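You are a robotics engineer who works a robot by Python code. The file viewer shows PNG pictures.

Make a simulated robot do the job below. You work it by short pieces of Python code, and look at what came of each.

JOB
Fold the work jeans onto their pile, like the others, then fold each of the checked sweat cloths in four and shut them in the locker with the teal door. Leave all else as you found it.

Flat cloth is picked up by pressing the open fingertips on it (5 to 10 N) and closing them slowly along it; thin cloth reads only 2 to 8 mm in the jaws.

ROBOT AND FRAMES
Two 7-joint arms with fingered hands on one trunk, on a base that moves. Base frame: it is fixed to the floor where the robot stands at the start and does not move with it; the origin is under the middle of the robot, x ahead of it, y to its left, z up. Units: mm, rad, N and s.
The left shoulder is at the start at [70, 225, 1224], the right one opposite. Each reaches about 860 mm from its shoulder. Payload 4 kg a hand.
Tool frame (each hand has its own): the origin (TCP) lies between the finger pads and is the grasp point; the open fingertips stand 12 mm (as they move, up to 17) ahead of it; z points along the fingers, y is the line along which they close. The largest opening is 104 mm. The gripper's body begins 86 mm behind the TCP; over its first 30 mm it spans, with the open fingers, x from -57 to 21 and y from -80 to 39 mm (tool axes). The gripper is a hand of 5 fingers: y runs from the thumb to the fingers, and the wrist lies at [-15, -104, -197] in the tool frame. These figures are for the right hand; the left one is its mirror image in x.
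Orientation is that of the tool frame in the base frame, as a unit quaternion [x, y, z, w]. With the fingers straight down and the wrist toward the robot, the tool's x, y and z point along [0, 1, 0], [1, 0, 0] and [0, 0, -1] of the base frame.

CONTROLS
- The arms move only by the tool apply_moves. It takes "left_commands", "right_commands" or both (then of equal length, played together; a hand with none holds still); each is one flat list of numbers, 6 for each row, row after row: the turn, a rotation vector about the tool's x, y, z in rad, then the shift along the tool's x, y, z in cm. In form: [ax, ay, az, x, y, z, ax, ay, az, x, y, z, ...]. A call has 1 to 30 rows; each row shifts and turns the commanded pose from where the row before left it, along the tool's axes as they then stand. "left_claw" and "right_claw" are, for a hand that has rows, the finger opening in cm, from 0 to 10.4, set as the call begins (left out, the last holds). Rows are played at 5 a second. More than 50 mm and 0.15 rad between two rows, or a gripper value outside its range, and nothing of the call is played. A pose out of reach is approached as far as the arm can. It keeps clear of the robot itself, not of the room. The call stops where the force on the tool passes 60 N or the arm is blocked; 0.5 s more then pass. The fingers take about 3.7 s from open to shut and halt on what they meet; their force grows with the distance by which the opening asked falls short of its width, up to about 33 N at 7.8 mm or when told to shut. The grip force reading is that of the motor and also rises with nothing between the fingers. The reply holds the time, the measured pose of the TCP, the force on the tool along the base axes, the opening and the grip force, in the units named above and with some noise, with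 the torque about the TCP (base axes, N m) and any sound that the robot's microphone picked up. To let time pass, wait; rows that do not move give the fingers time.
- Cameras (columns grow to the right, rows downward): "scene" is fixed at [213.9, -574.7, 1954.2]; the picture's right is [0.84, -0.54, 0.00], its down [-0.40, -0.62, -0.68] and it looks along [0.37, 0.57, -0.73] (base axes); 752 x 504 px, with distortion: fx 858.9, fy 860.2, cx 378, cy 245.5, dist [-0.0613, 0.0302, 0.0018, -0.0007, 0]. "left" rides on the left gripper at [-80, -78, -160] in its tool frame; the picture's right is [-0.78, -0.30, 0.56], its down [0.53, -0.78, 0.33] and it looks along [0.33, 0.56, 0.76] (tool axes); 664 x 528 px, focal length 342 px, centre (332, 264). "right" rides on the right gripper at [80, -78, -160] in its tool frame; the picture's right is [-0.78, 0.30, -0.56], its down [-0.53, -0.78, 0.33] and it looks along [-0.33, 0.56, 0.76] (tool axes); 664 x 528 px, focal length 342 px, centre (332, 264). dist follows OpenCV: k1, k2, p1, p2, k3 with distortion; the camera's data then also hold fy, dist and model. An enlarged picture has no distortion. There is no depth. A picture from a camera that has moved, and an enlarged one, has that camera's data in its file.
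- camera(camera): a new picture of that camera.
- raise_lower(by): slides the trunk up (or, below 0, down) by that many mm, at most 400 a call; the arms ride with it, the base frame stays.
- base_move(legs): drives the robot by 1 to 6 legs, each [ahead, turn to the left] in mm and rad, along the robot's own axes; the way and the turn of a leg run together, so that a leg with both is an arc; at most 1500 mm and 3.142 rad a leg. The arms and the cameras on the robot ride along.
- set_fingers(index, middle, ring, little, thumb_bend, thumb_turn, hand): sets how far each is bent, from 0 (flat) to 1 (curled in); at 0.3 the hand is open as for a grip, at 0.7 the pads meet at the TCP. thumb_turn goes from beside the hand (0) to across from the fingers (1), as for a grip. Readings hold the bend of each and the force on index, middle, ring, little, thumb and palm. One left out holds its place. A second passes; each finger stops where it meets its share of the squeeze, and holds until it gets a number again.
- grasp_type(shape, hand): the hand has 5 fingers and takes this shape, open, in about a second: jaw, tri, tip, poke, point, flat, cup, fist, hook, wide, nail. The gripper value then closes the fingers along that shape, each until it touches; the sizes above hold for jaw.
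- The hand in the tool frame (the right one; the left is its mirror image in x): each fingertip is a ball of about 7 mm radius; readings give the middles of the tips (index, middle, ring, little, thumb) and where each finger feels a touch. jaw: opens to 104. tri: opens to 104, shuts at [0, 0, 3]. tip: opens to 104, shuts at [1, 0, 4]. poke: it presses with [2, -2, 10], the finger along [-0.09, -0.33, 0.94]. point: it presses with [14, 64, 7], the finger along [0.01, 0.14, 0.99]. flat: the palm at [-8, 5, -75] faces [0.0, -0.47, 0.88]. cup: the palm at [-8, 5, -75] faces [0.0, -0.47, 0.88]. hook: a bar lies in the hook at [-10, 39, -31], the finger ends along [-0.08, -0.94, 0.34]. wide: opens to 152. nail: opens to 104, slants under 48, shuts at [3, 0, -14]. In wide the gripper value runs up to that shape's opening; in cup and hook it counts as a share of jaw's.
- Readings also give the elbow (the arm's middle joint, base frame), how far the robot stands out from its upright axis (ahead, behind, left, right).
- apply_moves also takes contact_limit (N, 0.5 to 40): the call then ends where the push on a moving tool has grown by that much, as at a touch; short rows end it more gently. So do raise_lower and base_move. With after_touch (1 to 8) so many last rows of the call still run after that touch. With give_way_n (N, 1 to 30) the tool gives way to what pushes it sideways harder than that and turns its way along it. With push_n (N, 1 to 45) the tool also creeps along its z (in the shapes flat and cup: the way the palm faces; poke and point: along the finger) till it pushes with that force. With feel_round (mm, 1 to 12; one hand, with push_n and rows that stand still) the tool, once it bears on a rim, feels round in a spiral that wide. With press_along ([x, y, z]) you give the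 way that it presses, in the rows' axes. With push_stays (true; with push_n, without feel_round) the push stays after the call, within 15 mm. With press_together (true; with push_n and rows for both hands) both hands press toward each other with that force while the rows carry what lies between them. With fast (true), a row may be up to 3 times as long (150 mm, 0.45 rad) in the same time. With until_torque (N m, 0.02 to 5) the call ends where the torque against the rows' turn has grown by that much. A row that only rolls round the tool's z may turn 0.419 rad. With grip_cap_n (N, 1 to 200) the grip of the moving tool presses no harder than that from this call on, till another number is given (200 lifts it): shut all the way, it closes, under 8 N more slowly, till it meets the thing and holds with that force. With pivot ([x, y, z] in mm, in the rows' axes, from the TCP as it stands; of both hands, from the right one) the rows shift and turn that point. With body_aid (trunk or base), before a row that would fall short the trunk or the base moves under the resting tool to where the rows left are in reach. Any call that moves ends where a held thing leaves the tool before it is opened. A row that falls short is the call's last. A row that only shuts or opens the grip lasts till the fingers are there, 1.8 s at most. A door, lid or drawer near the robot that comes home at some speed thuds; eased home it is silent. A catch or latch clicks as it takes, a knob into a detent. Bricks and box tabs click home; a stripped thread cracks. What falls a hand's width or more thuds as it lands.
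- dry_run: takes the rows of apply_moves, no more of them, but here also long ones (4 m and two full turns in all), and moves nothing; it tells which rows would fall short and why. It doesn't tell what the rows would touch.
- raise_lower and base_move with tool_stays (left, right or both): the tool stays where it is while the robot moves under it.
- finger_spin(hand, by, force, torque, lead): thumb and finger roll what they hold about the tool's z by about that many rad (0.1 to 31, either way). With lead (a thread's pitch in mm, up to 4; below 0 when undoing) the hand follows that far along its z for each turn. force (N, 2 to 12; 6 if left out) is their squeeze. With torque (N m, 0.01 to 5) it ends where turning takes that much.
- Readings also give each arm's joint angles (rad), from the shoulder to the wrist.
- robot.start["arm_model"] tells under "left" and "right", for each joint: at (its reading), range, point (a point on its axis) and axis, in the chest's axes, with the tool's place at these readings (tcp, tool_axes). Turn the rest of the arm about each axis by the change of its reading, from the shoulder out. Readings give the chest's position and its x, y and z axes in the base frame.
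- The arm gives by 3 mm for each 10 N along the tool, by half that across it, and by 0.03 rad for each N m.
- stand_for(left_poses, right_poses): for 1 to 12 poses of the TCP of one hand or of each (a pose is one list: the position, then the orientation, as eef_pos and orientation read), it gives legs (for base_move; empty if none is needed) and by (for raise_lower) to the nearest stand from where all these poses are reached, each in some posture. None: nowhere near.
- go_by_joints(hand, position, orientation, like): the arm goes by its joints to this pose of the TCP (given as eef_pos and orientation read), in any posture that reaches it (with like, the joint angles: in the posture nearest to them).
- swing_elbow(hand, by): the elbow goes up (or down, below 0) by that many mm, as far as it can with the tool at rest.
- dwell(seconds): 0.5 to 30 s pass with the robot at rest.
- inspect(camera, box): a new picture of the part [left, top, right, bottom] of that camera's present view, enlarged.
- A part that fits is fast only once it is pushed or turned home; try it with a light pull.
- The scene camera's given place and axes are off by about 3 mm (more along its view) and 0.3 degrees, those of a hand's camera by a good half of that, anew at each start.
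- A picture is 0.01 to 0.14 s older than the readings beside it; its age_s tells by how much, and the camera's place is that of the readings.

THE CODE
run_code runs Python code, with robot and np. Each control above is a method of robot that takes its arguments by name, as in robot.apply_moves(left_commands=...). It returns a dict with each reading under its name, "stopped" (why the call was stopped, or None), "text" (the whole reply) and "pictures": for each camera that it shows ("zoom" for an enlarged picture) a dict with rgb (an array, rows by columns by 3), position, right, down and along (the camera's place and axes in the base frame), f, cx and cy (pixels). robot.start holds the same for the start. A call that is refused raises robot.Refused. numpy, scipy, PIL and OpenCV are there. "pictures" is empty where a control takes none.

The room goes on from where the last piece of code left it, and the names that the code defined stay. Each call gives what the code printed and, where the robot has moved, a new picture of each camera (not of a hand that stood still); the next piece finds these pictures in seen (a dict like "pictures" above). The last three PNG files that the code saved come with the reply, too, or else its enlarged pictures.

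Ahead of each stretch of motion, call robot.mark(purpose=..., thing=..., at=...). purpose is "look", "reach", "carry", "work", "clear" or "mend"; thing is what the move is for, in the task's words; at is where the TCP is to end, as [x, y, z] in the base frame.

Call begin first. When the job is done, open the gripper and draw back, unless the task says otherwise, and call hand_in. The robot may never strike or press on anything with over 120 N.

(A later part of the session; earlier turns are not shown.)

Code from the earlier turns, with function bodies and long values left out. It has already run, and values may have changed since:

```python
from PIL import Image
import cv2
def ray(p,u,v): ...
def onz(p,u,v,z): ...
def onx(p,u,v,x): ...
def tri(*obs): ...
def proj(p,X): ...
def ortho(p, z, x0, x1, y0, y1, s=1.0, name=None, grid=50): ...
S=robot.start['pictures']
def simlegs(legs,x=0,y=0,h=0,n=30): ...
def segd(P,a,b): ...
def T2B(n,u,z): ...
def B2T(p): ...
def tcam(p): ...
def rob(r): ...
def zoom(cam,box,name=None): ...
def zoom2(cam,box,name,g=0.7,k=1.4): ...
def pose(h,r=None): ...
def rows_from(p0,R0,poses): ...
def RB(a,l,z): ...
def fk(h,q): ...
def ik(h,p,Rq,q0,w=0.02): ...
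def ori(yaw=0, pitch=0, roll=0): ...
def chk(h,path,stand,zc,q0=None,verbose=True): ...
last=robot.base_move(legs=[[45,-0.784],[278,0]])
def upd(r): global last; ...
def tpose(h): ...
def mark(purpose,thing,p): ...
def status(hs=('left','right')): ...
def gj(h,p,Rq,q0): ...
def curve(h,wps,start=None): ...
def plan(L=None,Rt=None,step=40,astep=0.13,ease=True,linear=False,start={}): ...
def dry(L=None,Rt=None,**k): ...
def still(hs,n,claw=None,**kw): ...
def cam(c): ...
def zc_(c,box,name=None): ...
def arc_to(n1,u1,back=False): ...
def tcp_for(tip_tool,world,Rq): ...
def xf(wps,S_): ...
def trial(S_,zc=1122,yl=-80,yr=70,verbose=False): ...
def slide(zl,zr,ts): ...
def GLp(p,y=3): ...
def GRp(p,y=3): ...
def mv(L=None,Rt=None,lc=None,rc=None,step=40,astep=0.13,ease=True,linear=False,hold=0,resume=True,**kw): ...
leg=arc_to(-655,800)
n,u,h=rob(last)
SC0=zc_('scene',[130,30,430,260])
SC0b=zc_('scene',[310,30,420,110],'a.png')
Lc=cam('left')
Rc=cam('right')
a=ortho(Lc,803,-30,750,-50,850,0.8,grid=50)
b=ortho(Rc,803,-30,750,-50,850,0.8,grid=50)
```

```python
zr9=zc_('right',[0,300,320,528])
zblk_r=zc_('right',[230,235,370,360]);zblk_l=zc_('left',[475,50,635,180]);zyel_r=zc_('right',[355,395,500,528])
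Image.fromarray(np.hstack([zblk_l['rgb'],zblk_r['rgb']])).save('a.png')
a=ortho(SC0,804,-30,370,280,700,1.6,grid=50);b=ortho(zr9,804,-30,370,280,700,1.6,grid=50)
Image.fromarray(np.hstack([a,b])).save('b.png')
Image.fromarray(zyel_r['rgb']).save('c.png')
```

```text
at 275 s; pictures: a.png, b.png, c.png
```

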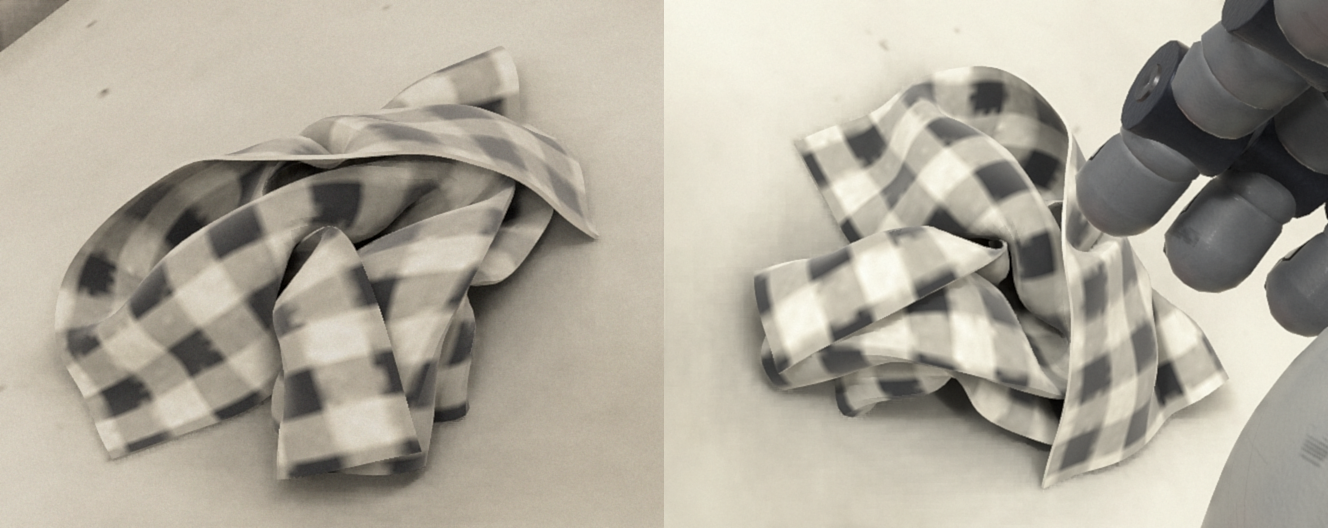

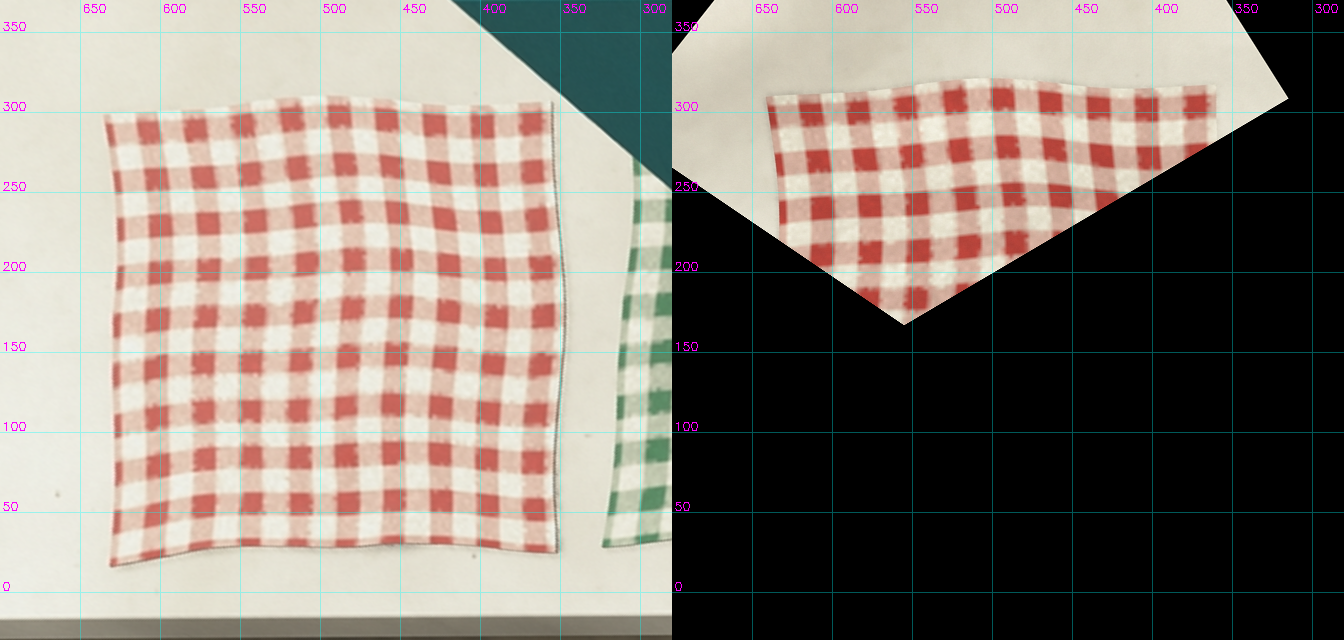

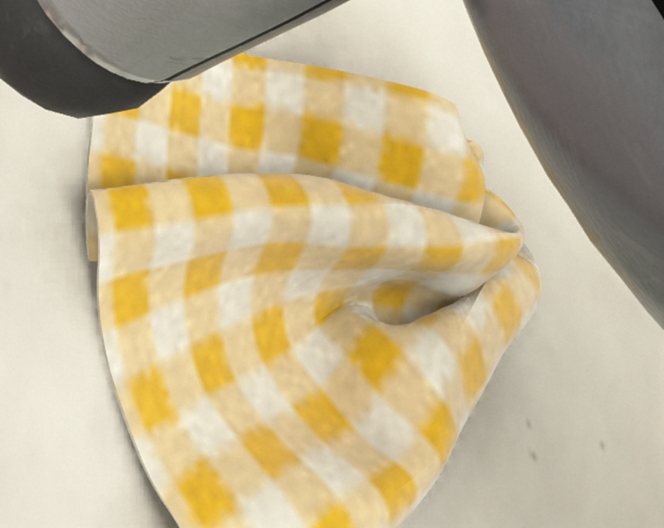

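```python
_tcam=tcam
def tcam(p):
    q=_tcam(p)
    if abs(np.array(p['position'])[2]-1954.2)<1: q['position']=q['position']+[11,6.5,0]
    return q
SC0['position']=SC0['position']+[11,6.5,0];SC0b['position']=SC0b['position']+[11,6.5,0]
def pair(c,psi,half,z,pitch=0,toe=0,roll=4,zr=None):
    c=np.array(c,float);l=np.array([-np.sin(np.radians(psi)),np.cos(np.radians(psi))])
    return ((*(c+half*l),z),ori(psi-toe,pitch,-roll)),((*(c-half*l),z if zr is None else zr),ori(psi+toe,pitch,roll))
def pairs(lst): 
    a=[pair(*x) for x in lst];return [x[0] for x in a],[x[1] for x in a]
def dvec(psi): return np.array([np.cos(np.radians(psi)),np.sin(np.radians(psi))])
def layA(C,psi,half):
    d=dvec(psi);C=np.array(C,float)
    return [(C+d*165,psi,half,945,10),(C+d*112,psi,half,893,20),(C+d*56,psi,half,851,30),(C+d*16,psi,half,830,35)]
cA=np.array([174,495.]);CA=np.array([200,520.]);PA=40
seqA=[(cA,1,117,880,1),(cA,1,117,815,1),(cA+[15,5],3,117,880,3)]+layA(CA,PA,117)
cB=CA+dvec(PA)*70;ST=np.array([290,790.])
seqB=[(CA,PA,117,890,20),(cB,PA-90,70,890,1,10,10),(cB,PA-90,55,817,1,10,11),(cB,PA-90,55,900,5,10,11),(ST+[165,0],0,55,960,10,10,11),(ST+[16,0],0,55,835,35,10,11)]
Lw,Rw=pairs(seqA);dry(Lw,Rw);q1,_=chk('left',Lw,rob(last),1124);q2,_=chk('right',Rw,rob(last),1124)
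Lb,Rb=pairs(seqB);dry(Lw[-2:]+Lb,Rw[-2:]+Rb);chk('left',Lb,rob(last),1124,q1);chk('right',Rb,rob(last),1124,q2);
```

```text
24 rows: ['left hand would fall short: row 24 (row 24: joint 6, 7 at its end (1 is at the shoulder); short by 8.0 mm and 0.017 rad; another posture of the arm reaches the last pose; with body_aid the robot looks for a place from which the rows are in reach)']
[172. 612. 880.] 0.0 0.0 [ 1.28  0.45 -1.46  2.18  0.67 -1.69  1.62] elb [  75.  947. 1038.]
[172. 612. 815.] 0.0 0.0 [ 1.17  0.46 -1.57  2.13  0.51 -1.59  1.65] elb [  62.  949. 1006.]
[183. 617. 880.] 0.0 0.0 [ 1.28  0.46 -1.47  2.17  0.63 -1.7   1.64] elb [  74.  948. 1038.]
[251. 716. 945.] 0.0 0.0 [ 1.53  0.49 -1.54  2.01  0.79 -1.98  2.03] elb [  82.  957. 1112.]
[211. 682. 893.] 0.0 0.0 [ 1.68  0.25 -1.95  2.07  0.84 -1.98  2.48] elb [ 107.  885. 1152.]
[168. 646. 851.] 0.0 0.0 [ 1.76 -0.15 -2.24  2.01  1.04 -1.98  2.89] elb [ 109.  757. 1172.]
[137. 620. 830.] 5.1 0.04 [ 1.74 -0.36 -2.32  1.92  1.17 -1.98  2.97] elb [  92.  691. 1162.]
[176. 378. 880.] 0.0 0.0 [ 1.74  1.18 -1.96  2.38  0.78 -1.14  1.46] elb [ -49.   68. 1140.]
[176. 378. 815.] 0.0 0.0 [ 1.57  1.13 -2.02  2.32  0.54 -1.06  1.57] elb [ -36.   75. 1115.]
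[195. 383. 880.] 0.0 0.0 [ 1.72  1.15 -1.95  2.34  0.75 -1.09  1.43] elb [ -41.   72. 1139.]
[402. 536. 945.] 0.1 0.0 [ 1.55  0.57 -1.54  1.38  1.48 -0.76  0.19] elb [  93.  209. 1117.]
[361. 502. 893.] 0.0 0.0 [ 1.35  0.8  -1.51  1.66  1.18 -0.5   0.35] elb [  45.  146. 1071.]
[318. 466. 851.] 0.0 0.0 [ 1.    0.98 -1.32  1.82  0.86 -0.27  0.45] elb [ -21.  104. 1020.]
[287. 441. 830.] 0.0 0.0 [ 0.74  1.07 -1.15  1.88  0.72 -0.13  0.46] elb [-68.  85. 999.]
44 rows: ['every row is in reach']
[125. 610. 890.] 0.0 0.0 [ 1.88 -0.16 -2.05  2.09  1.26 -1.91  2.89] elb [  98.  752. 1214.]
[307. 610. 890.] 0.0 0.0 [ 2.03  0.2  -2.54  1.38  0.04  0.5   2.14] elb [  84.  874. 1253.]
[296. 600. 817.] 0.0 0.0 [ 1.86  0.19 -2.51  1.36  0.03  0.4   2.07] elb [ 101.  872. 1203.]
[296. 600. 900.] 0.0 0.0 [ 2.03  0.26 -2.48  1.46  0.05  0.44  2.1 ] elb [  79.  893. 1253.]
[455. 845. 960.] 0.9 0.01 [ 2.04  0.53 -2.54  1.16 -0.51  0.35  2.97] elb [  47.  977. 1240.]
[306. 845. 835.] 0.0 0.0 [ 1.79  0.99 -2.54  1.9  -0.78 -0.65  2.66] elb [ -33. 1086. 1150.]
[275. 430. 890.] 0.0 0.0 [ 1.01  1.11 -1.16  1.99  1.15 -0.58  0.26] elb [ -49.   79. 1043.]
[200. 520. 890.] 0.1 0.0 [ 1.37  0.46 -1.52  2.13  0.79 -1.98  2.3 ] elb [ 102.  242. 1066.]
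[211. 530. 817.] 0.0 0.0 [ 1.27  0.44 -1.65  2.02  0.63 -1.84  2.33] elb [  97.  249. 1031.]
[211. 530. 900.] 0.0 0.0 [ 1.45  0.41 -1.59  2.1   0.78 -1.98  2.33] elb [ 111.  258. 1085.]
[455. 735. 960.] 0.1 0.0 [ 1.54 -0.11 -1.46  0.77  0.98 -0.92  0.94] elb [ 123.  428. 1115.]
[306. 735. 835.] 0.0 0.0 [ 1.08  0.14 -1.61  1.6  -0.2  -1.18  1.71] elb [ 91. 343. 969.]
at 275 s; pictures: scene
```

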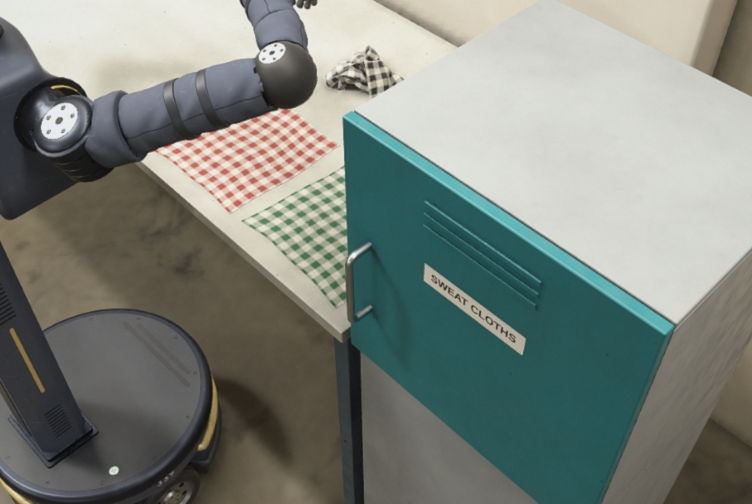

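```python
def layA(C,psi,half):
    d=dvec(psi);C=np.array(C,float)
    return [(C+d*165,psi,half,945,10,12),(C+d*112,psi,half,893,20,14),(C+d*56,psi,half,851,30,16),(C+d*16,psi,half,830,35,16)]
CA=np.array([205,545.]);PA=38;ST=np.array([300,810.])
Lw,Rw=pairs([(cA+[10,10],1,125,900,3,8),(cA,1.3,116,830,1,8),(cA,1.3,116,817,1,8)])
L2_,R2_=pairs([(cA+[15,5],3,116,880,3,8)]+layA(CA,PA,116))
dry(Lw+L2_,Rw+R2_)
mark('reach','red sweat cloth',Rw[-1][0])
mv(Lw[:2],Rw[:2],lc=46,rc=46)
mv(Lw[2:],Rw[2:],step=7,hold=5,push_n=6.5)
status()
a=zoom('left',[230,180,530,450]);b=zoom('right',[130,180,430,450])
Image.fromarray(np.hstack([a['rgb'],b['rgb']])).save('a.png')
still(('left','right'),10,claw=0,push_n=6.5)
status();print(last['left_fingertips'],last['right_fingertips'])
```

```text
24 rows: ['every row is in reach']
t 279.4 stopped None rob [-2.77059e+02  5.83995e+02  3.10000e-02] zc 1123.9
  left [171.8 609.5 813. ] y [ 0.99 -0.12  0.02] z [ 0.01 -0.07 -1.  ] F [ 2.3 -3.6  5.7] w 45.6 gf 0.1 [0.0, 0.0, 0.1, 0.1, 0.1, 0.0] q [ 1.18  0.52 -1.58  2.14  0.52 -1.46  1.53] elb [  56.  961. 1012.]
  right [177.2 380.7 813.2] y [0.99 0.16 0.02] z [ 0.01  0.07 -1.  ] F [ 0.9 -1.9  7.2] w 45.6 gf 0.0 [0.1, 0.0, 0.1, 0.0, 0.1, 0.1] q [ 1.61  1.13 -2.06  2.29  0.57 -0.94  1.44] elb [ -36.   69. 1120.]
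t 283.8 stopped None rob [-2.77059e+02  5.83995e+02  3.10000e-02] zc 1123.9
  left [171.  609.  815.6] y [ 0.99 -0.12  0.02] z [ 0.01 -0.08 -1.  ] F [ 1.3 -4.3  7.1] w 0.0 gf 33.4 [0.1, 0.0, 0.0, 0.1, 0.0, 0.1] q [ 1.18  0.52 -1.58  2.15  0.52 -1.46  1.53] elb [  56.  961. 1012.]
  right [176.  382.1 812.7] y [0.99 0.17 0.02] z [ 0.01  0.08 -1.  ] F [-1.1  3.   6. ] w 0.0 gf 32.7 [0.0, 0.0, 0.0, 0.1, 0.1, 0.0] q [ 1.6   1.14 -2.06  2.29  0.57 -0.93  1.44] elb [ -38.   68. 1119.]
[[-7.1, 3.5, 3.0], [11.0, 2.0, 4.4], [28.1, -0.2, 0.2], [41.7, 1.4, -12.3], [-1.3, -10.2, 3.8]] [[7.1, 4.1, 4.6], [-11.5, 1.7, 3.1], [-28.1, -0.6, 1.4], [-43.3, 1.9, -12.0], [-0.6, -9.2, 3.3]]
at 284 s; pictures: scene, right, left, a.png
```

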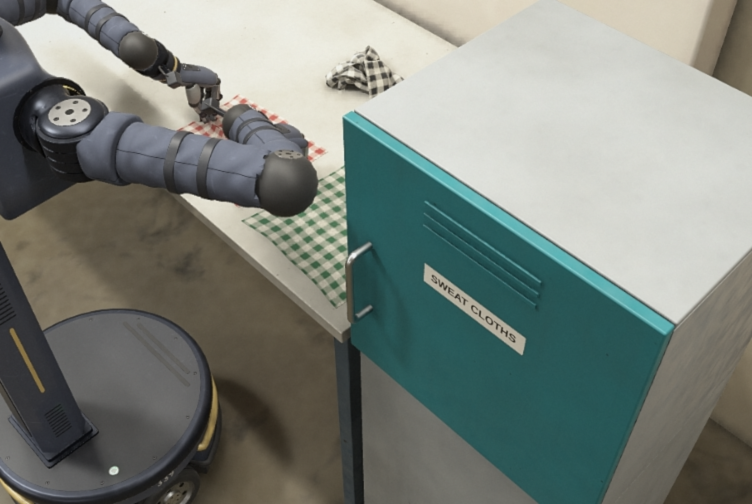

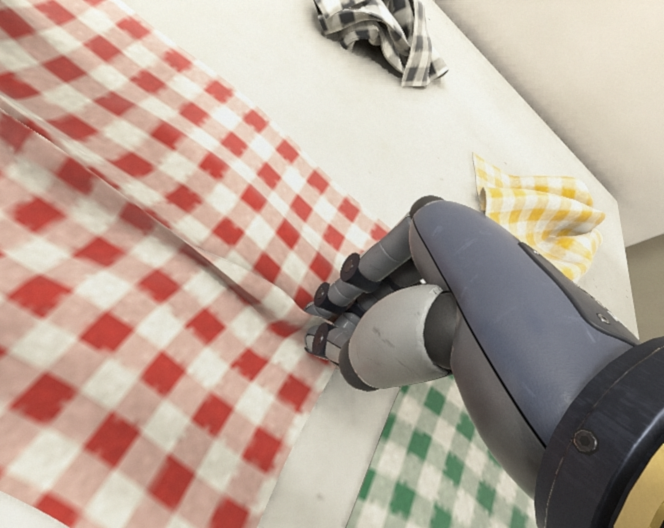

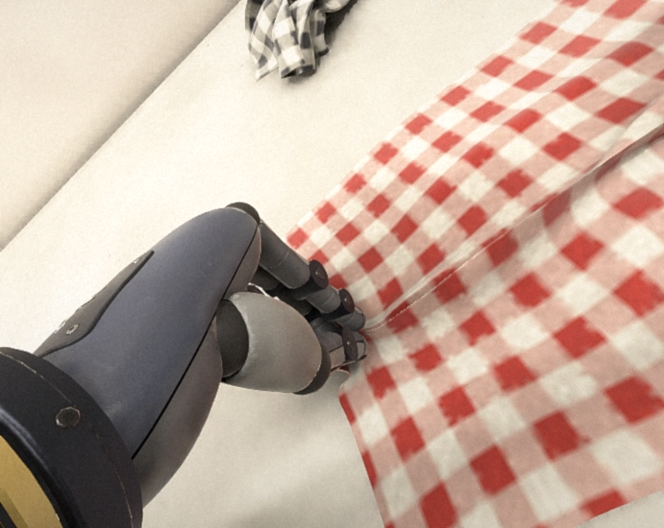

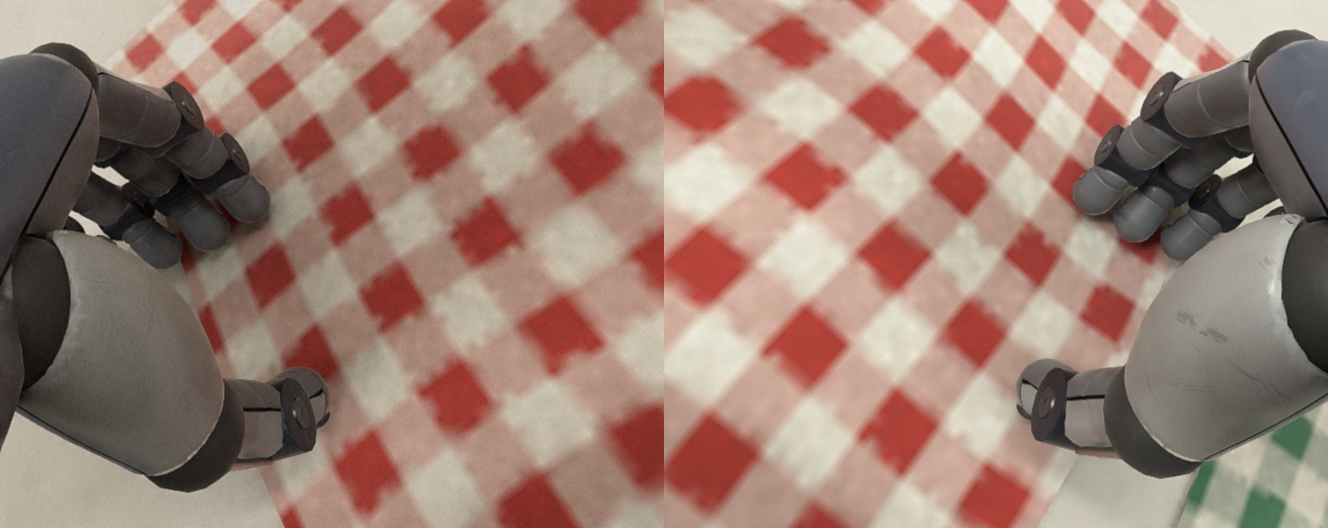

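```python
Lw,Rw=pairs([(cA+[5,3],2,113.5,880,3,8),(cA+[60,70],15,113.5,945,7,10)]+layA(CA,PA,113.5))
mark('work','red sweat cloth',Rw[-1][0])
mv(Lw[:3],Rw[:3],step=32,hold=2)
status()
zoom('scene',[150,0,380,160],'a.png')
a=cam('left');b=cam('right')
Image.fromarray(np.hstack([a['rgb'],b['rgb']])).save('b.png')
```

```text
t 287.0 stopped None rob [-2.77078e+02  5.83897e+02  3.10000e-02] zc 1124.4
  left [266.1 736.5 941.1] y [0.88 0.44 0.17] z [ 0.18  0.02 -0.98] F [ 2.  -4.6 -1. ] w 0.0 gf 33.2 [0.0, 0.0, 0.0, 0.0, 0.0, 0.1] q [ 1.38  0.65 -1.38  2.07  0.65 -1.8   1.68] elb [  51.  998. 1077.]
  right [404.9 556.3 939.1] y [0.63 0.75 0.17] z [ 0.05  0.18 -0.98] F [-2.7  1.2 -1.1] w 0.0 gf 32.8 [0.0, 0.0, 0.0, 0.0, 0.0, 0.0] q [ 1.62  0.47 -1.69  1.23  1.84 -0.7  -0.18] elb [ 105.  231. 1136.]
at 288 s; pictures: scene, right, left, a.png, b.png
```

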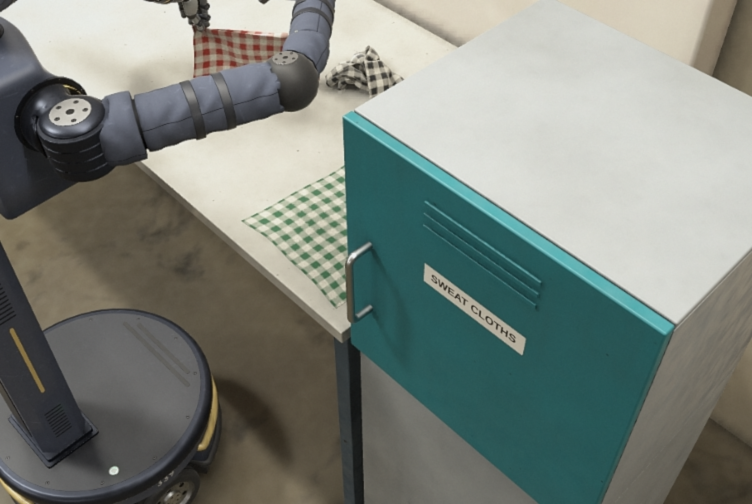

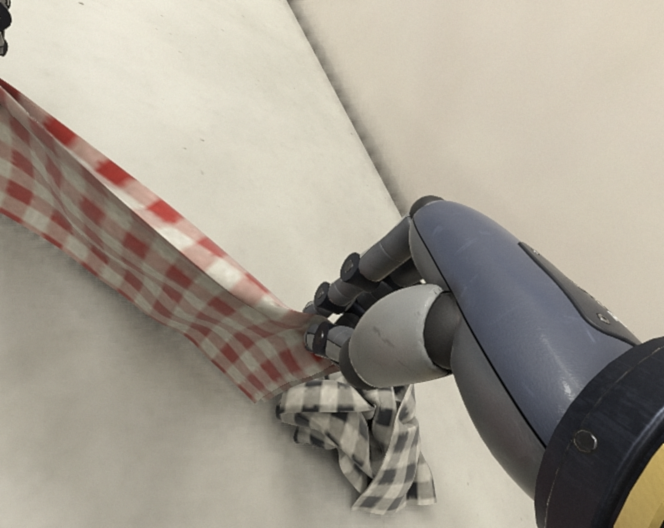

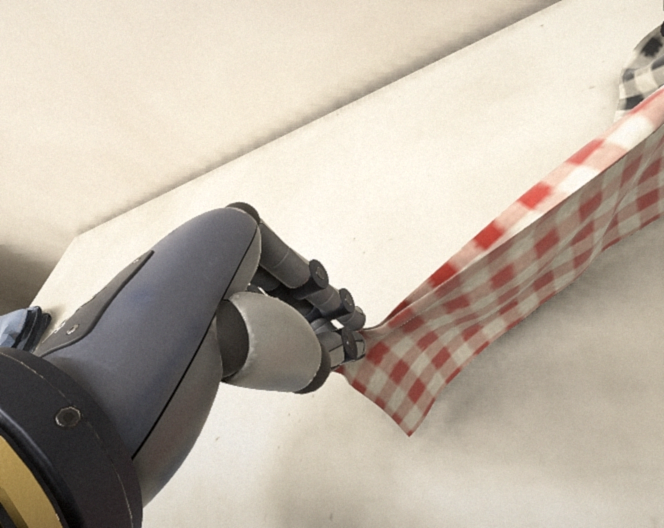

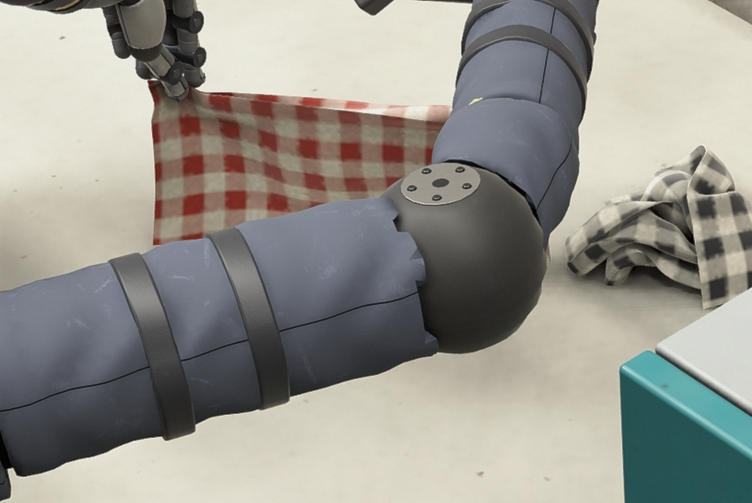

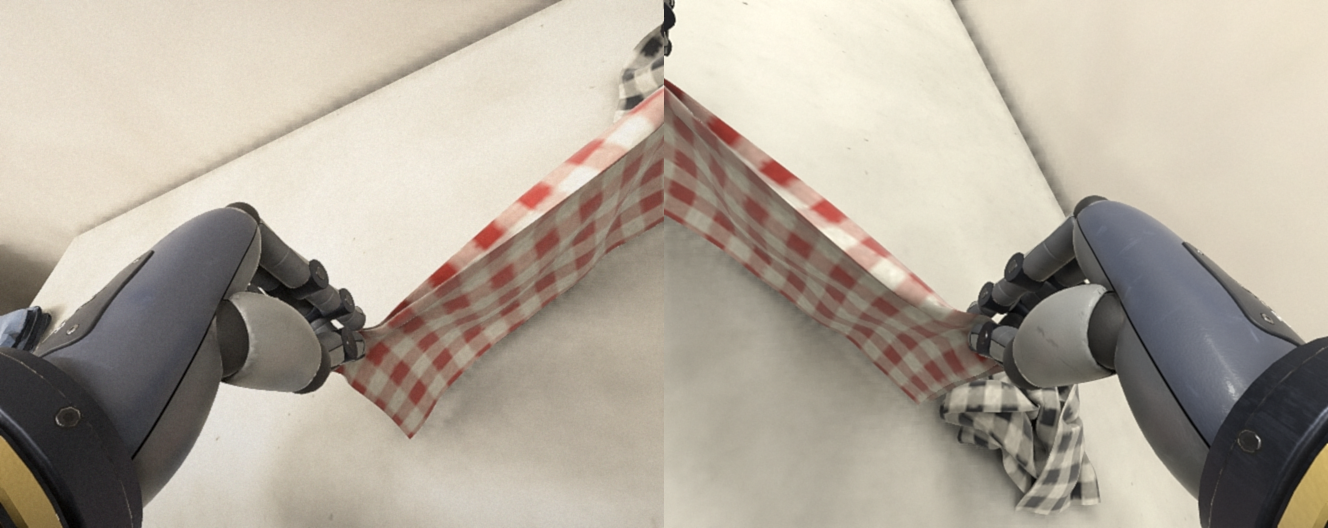

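```python
mv(Lw[3:],Rw[3:],step=20)
status()
d=dvec(PA)
mark('clear','red sweat cloth',(*(CA+d*20),900))
Lw,Rw=pairs([(CA+d*6,PA,113.5,830,30,16)])
mv(Lw,Rw,lc=22,rc=22,step=2.5,astep=0.03,ease=False)
cB=CA+d*70
Lw,Rw=pairs([(CA+d*4,PA,115,860,22,14),(CA+d*20,PA-30,115,920,10,10),(cB+[-20,20],PA-80,85,910,5,10,10)])
dry(Lw,Rw)
mv(Lw,Rw,step=35,lc=46,rc=46)
status()
def maps(z,n0,n1,u0,u1,s=1.5,cams=('left','right'),name='a.png'):
    ims=[]
    for c in cams:
        p=cam(c)
        uv=proj(p,[[a,b,z] for a in (n0,n1) for b in (u0,u1)]);H,W=p['rgb'].shape[:2]
        if (uv[:,2]>0).all():
            box=[max(0,uv[:,0].min()),max(0,uv[:,1].min()),min(W,uv[:,0].max()),min(H,uv[:,1].max())]
            if box[2]-box[0]>20 and box[3]-box[1]>20 and (box[2]-box[0]<0.8*W and box[3]-box[1]<0.8*H): p=zc_(c,box)
        ims.append(ortho(p,z,n0,n1,u0,u1,s,grid=50))
    Image.fromarray(np.hstack(ims)).save(name)
maps(805,70,450,400,790)
```

```text
t 291.5 stopped None rob [-2.77059e+02  5.83995e+02  3.10000e-02] zc 1124.5
  left [147.8 645.1 830. ] y [0.76 0.31 0.57] z [ 0.56  0.14 -0.82] F [ 3.7 -2.4 -0.7] w 0.0 gf 33.0 [0.0, 0.0, 0.0, 0.1, 0.0, 0.0] q [ 1.71 -0.17 -2.43  2.19  0.72 -2.01  2.94] elb [ 110.  747. 1154.]
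  right [288.9 465.  830.3] y [0.48 0.66 0.57] z [ 0.28  0.5  -0.82] F [-1.2  2.7 -0.4] w 0.0 gf 32.5 [0.1, 0.0, 0.0, 0.0, 0.1, 0.1] q [ 0.83  0.98 -1.18  1.73  2.18 -0.28 -1.05] elb [-41.  98. 995.]
14 rows: ['every row is in reach']
t 296.3 stopped None rob [-2.77078e+02  5.83897e+02  3.10000e-02] zc 1123.1
  left [297.2 671.9 910.1] y [ 0.62 -0.78  0.09] z [-0.08 -0.17 -0.98] F [ 0.4 -3.  -1.2] w 44.5 gf 0.0 [0.0, 0.1, 0.1, 0.1, 0.0, 0.0] q [ 1.77  0.68 -1.96  1.59  2.05 -0.61 -0.22] elb [  45. 1007. 1169.]
  right [182.7 544.9 910.5] y [ 0.84 -0.53  0.09] z [ 0.16  0.1  -0.98] F [-0.8  0.6 -1.6] w 44.3 gf 0.1 [0.0, 0.1, 0.0, 0.0, 0.0, 0.0] q [ 1.54  0.37 -1.65  2.17  0.86 -1.93  2.34] elb [ 116.  264. 1112.]
at 296 s; pictures: scene, right, left, a.png
```

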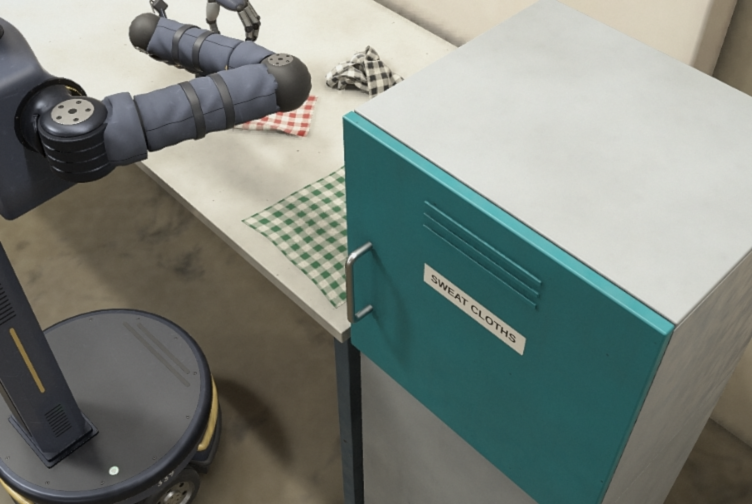

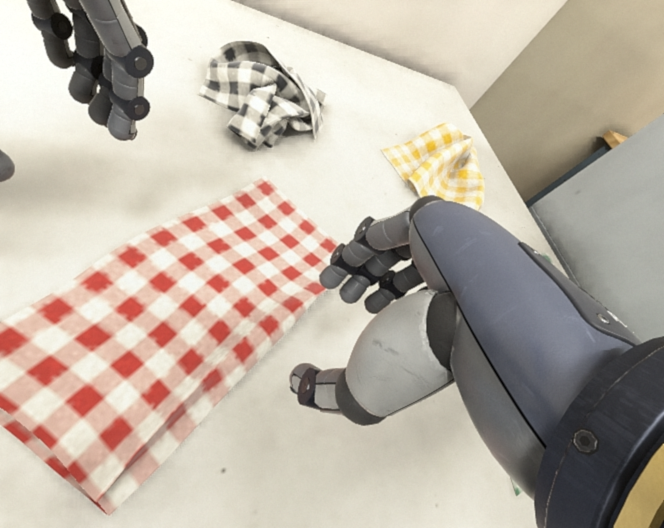

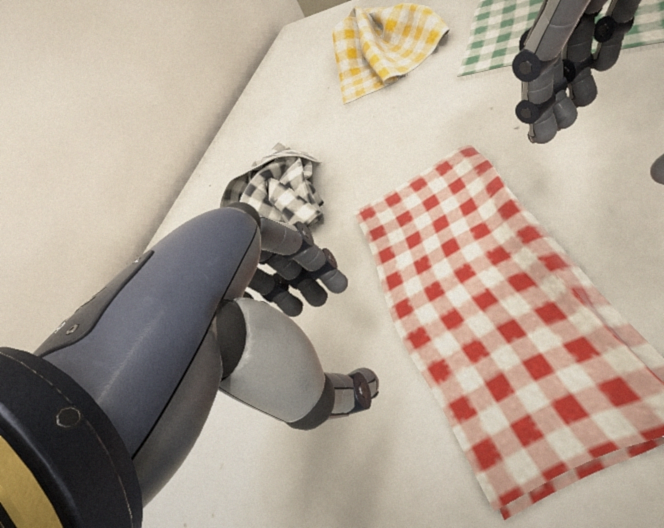

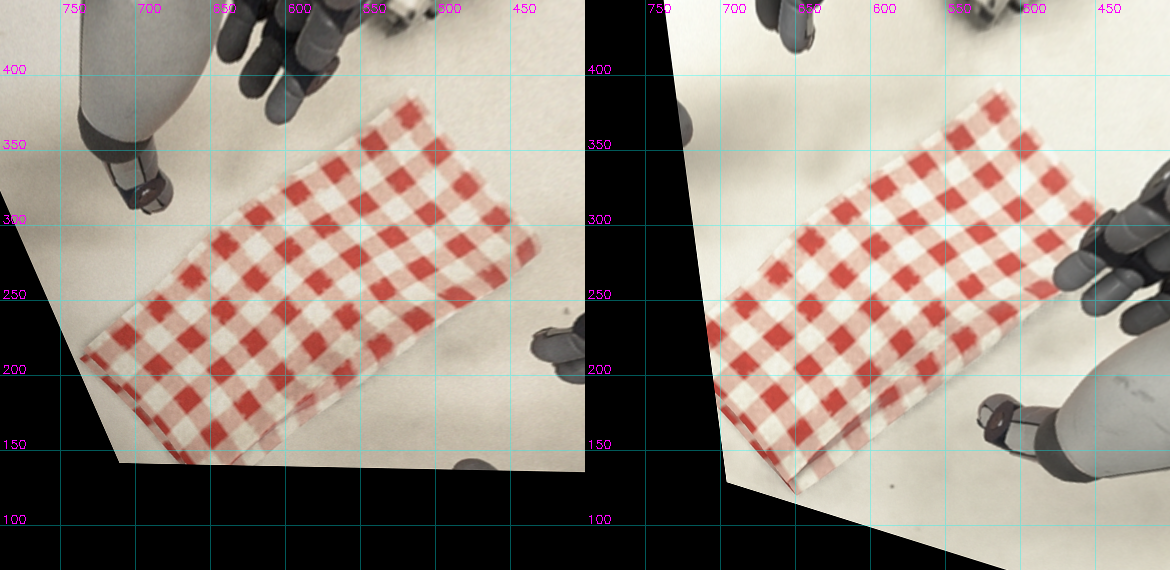

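```python
cB=np.array([256.,583]);PB=37-90
for half,toe,roll in ((50,14,12),(50,18,11),(50,22,9),(48,18,13),(46,20,13),(52,14,10)):
    Lw,Rw=pairs([(cB,PB,half+15,870,1,toe,roll),(cB,PB,half,816,1,toe,roll)])
    print(half,toe,roll,end=' ');dry(Lw,Rw)
```

```text
50 14 12 5 rows: ['every row is in reach']
50 18 11 6 rows: ['every row is in reach']
50 22 9 6 rows: ['every row is in reach']
48 18 13 6 rows: ['every row is in reach']
46 20 13 6 rows: ['every row is in reach']
52 14 10 5 rows: ['every row is in reach']
at 296 s; pictures: scene
```

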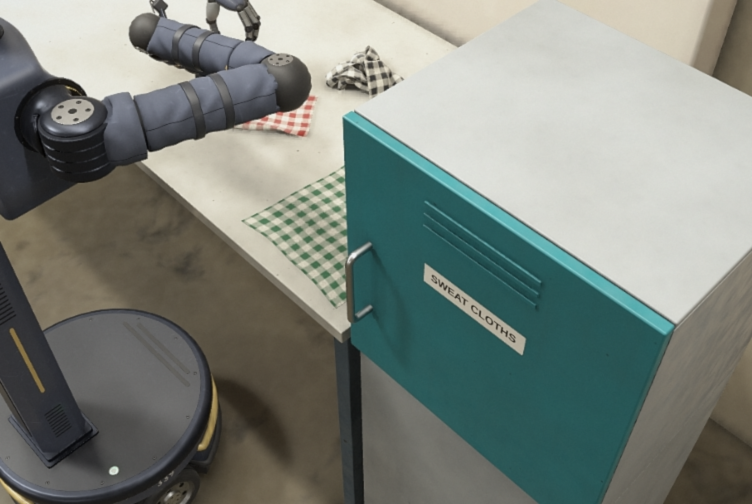

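```python
for half,toe,roll in ((40,14,12),(30,14,12),(15,14,12),(70,0,0)):
    Lw,Rw=pairs([(cB,PB,half+15,870,1,toe,roll),(cB,PB,half,816,1,toe,roll)])
    print(half,toe,roll,end=' ');dry(Lw,Rw)
im=S['scene']['rgb'][95:155,185:245];Image.fromarray(cv2.resize(im,None,fx=8,fy=8,interpolation=cv2.INTER_CUBIC)).save('a.png')
print(proj(S['scene'],S['left']['position']))
```

```text
40 14 12 5 rows: ['every row is in reach']
30 14 12 5 rows: ['every row is in reach']
15 14 12 5 rows: ['every row is in reach']
70 0 0 6 rows: ['every row is in reach']
[[224.63003478 124.16285655 958.92912   ]]
at 296 s; pictures: scene, a.png
```

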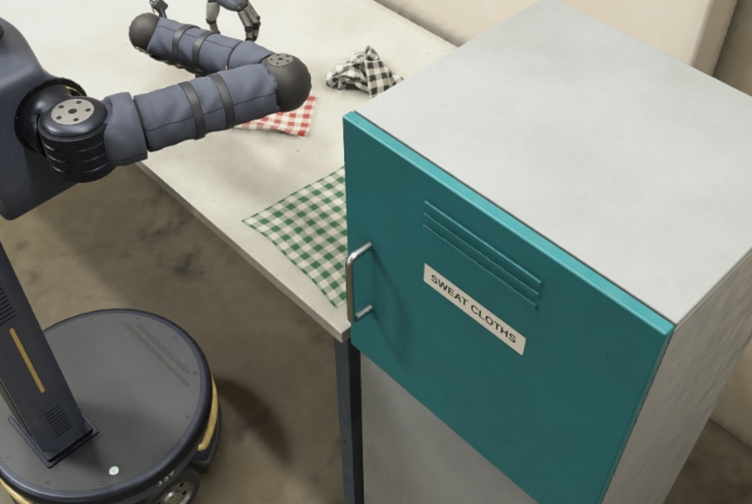

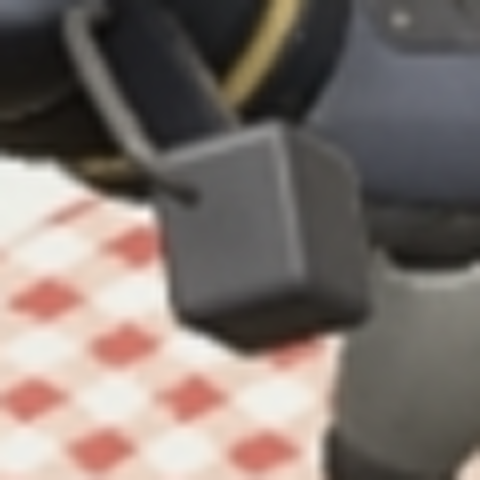

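```python
def spheres(h,p,Rq,w=45):
    k=w/2+7.5
    Sp=[(84,-85,-169,21),(50,-85,-175,14),(12,30,-85,14),(-18,30,-88,14),(-48,25,-85,13),(8,k*0.6+32,-40,11),(-43,k*0.6+25,-48,11),(6,k,3,8),(-11,k,3,8),(-28,k,0,8),(-43,k,-12,8),(0,-k,3,9),(0,-k*0.7-18,-35,12),(0,-45,-75,24),(-15,-15,-100,38),(-15,-60,-138,48),(-15,-104,-197,52)]
    Sp=np.array(Sp,float)
    if h=='left': Sp[:,0]*=-1
    return Rq.apply(Sp[:,:3])+np.array(p,float),Sp[:,3]
def gap(Lw,Rw,w=45,**k):
    o=plan(Lw,Rw,**k);m=1e9;zmin=1e9
    for (pl,Rl),(pr,Rr) in zip(o['left'][1],o['right'][1]):
        A,ra=spheres('left',pl,Rl,w);B,rb=spheres('right',pr,Rr,w)
        m=min(m,(np.linalg.norm(A[:,None]-B[None],axis=2)-ra[:,None]-rb[None]).min())
    return round(m)
def layB(C,psi,half,zb=803,toe=18,roll=11):
    d=dvec(psi);C=np.array(C,float)
    return [(C+d*158,psi,half,zb+150,8,toe,roll),(C+d*112,psi,half,zb+98,18,toe,roll),(C+d*56,psi,half,zb+54,28,toe+2,roll+2),(C+d*14,psi,half,zb+28,33,toe+2,roll+3)]
Lw,Rw=pairs([(cB,PB,60,865,1,16,11),(cB,PB,51,832,1.5,18,11),(cB,PB,51,819,1.5,18,11)])
L2_,R2_=pairs([(cB+[3,0],PB,49.5,890,3,18,11),(cB+[80,90],PB/2,49.5,965,5,18,11)]+layB(ST,0,49.5))
print(gap(Lw,Rw),gap(Lw+L2_,Rw+R2_,w=0));dry(Lw+L2_,Rw+R2_)
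mark('reach','red sweat cloth',Rw[-1][0])
mv(Lw[:2],Rw[:2],step=30)
mv(Lw[2:],Rw[2:],step=7,hold=5,push_n=6.5)
status()
a=zoom('left',[230,180,530,450]);b=zoom('right',[130,180,430,450])
Image.fromarray(np.hstack([a['rgb'],b['rgb']])).save('a.png')
```

```text
20 19
21 rows: ['every row is in reach']
t 299.5 stopped None rob [-2.77059e+02  5.83995e+02  3.10000e-02] zc 1123.8
  left [294.8 611.8 814.3] y [ 0.33 -0.94  0.03] z [-0.16 -0.09 -0.98] F [ 1.  -2.4  5.6] w 47.0 gf 0.0 [0.0, 0.0, 0.0, 0.1, 0.0, 0.1] q [ 1.47  0.44 -1.8   1.26  2.15 -0.79 -0.68] elb [  88.  935. 1088.]
  right [215.6 554.1 814. ] y [ 0.82 -0.57  0.03] z [ 0.13  0.14 -0.98] F [-0.2  0.4  6.3] w 46.3 gf 0.1 [0.0, 0.0, 0.0, 0.0, 0.0, 0.0] q [ 1.47  0.33 -1.87  1.97  0.75 -1.67  2.43] elb [ 118.  276. 1087.]
at 300 s; pictures: scene, right, left, a.png
```

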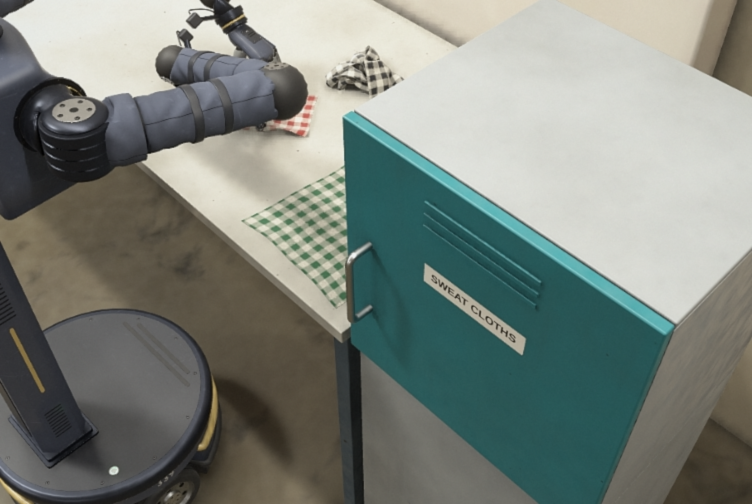

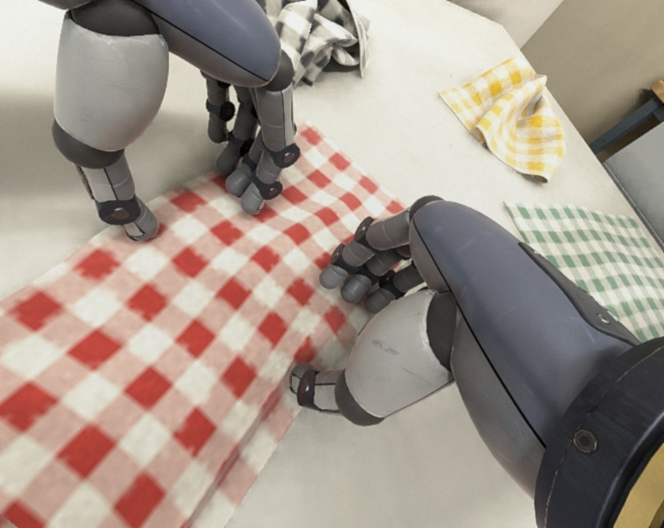

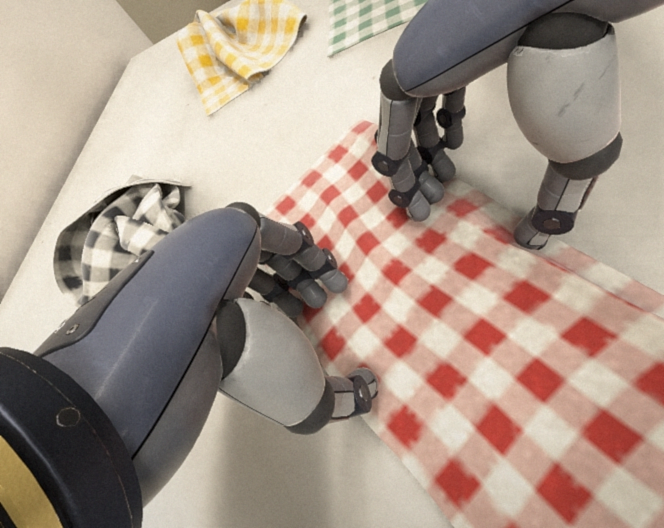

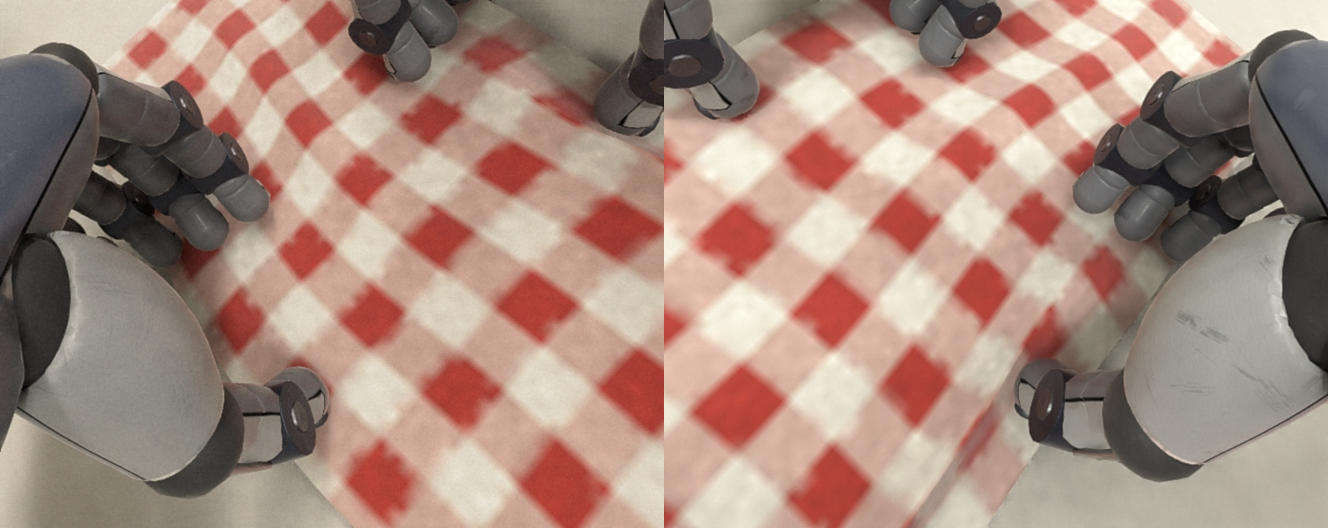

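```python
still(('left','right'),10,claw=0,push_n=6.5)
status()
a=cam('left');b=cam('right');Image.fromarray(np.hstack([a['rgb'],b['rgb']])).save('a.png')
mark('work','red sweat cloth',R2_[-1][0])
mv(L2_[:3],R2_[:3],step=32,hold=2)
status()
zoom('scene',[150,0,380,130],'b.png');
```

```text
t 304.1 stopped None rob [-2.77059e+02  5.83995e+02  3.10000e-02] zc 1123.9
  left [293.3 610.9 812.7] y [ 0.33 -0.94  0.03] z [-0.17 -0.09 -0.98] F [-1.3 -4.8  6.9] w 0.0 gf 32.5 [0.0, 0.1, 0.1, 0.0, 0.1, 0.0] q [ 1.46  0.43 -1.8   1.26  2.15 -0.79 -0.68] elb [  89.  934. 1087.]
  right [216.4 555.2 814.4] y [ 0.82 -0.57  0.03] z [ 0.14  0.14 -0.98] F [1.2 1.9 6.8] w 0.0 gf 33.2 [0.0, 0.1, 0.1, 0.0, 0.0, 0.0] q [ 1.47  0.33 -1.87  1.96  0.74 -1.67  2.43] elb [ 118.  277. 1086.]
t 308.3 stopped None rob [-2.77059e+02  5.83995e+02  3.10000e-02] zc 1123.6
  left [459.3 858.8 948.2] y [ 0.94 -0.31  0.14] z [ 0.07 -0.23 -0.97] F [ 1.6 -5.6 -1.2] w 0.0 gf 33.2 [0.0, 0.0, 0.0, 0.0, 0.0, 0.1] q [ 1.7   0.68 -1.86  0.98  2.1  -0.7  -0.18] elb [  48. 1006. 1154.]
  right [457.8 762.  948.4] y [0.94 0.3  0.14] z [ 0.07  0.23 -0.97] F [-2.2  3.7 -0.9] w 0.0 gf 32.6 [0.1, 0.1, 0.1, 0.0, 0.0, 0.1] q [ 1.55 -0.3  -1.49  0.39  1.29 -0.8   0.54] elb [ 105.  482. 1119.]
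at 308 s; pictures: scene, right, left, a.png, b.png
```

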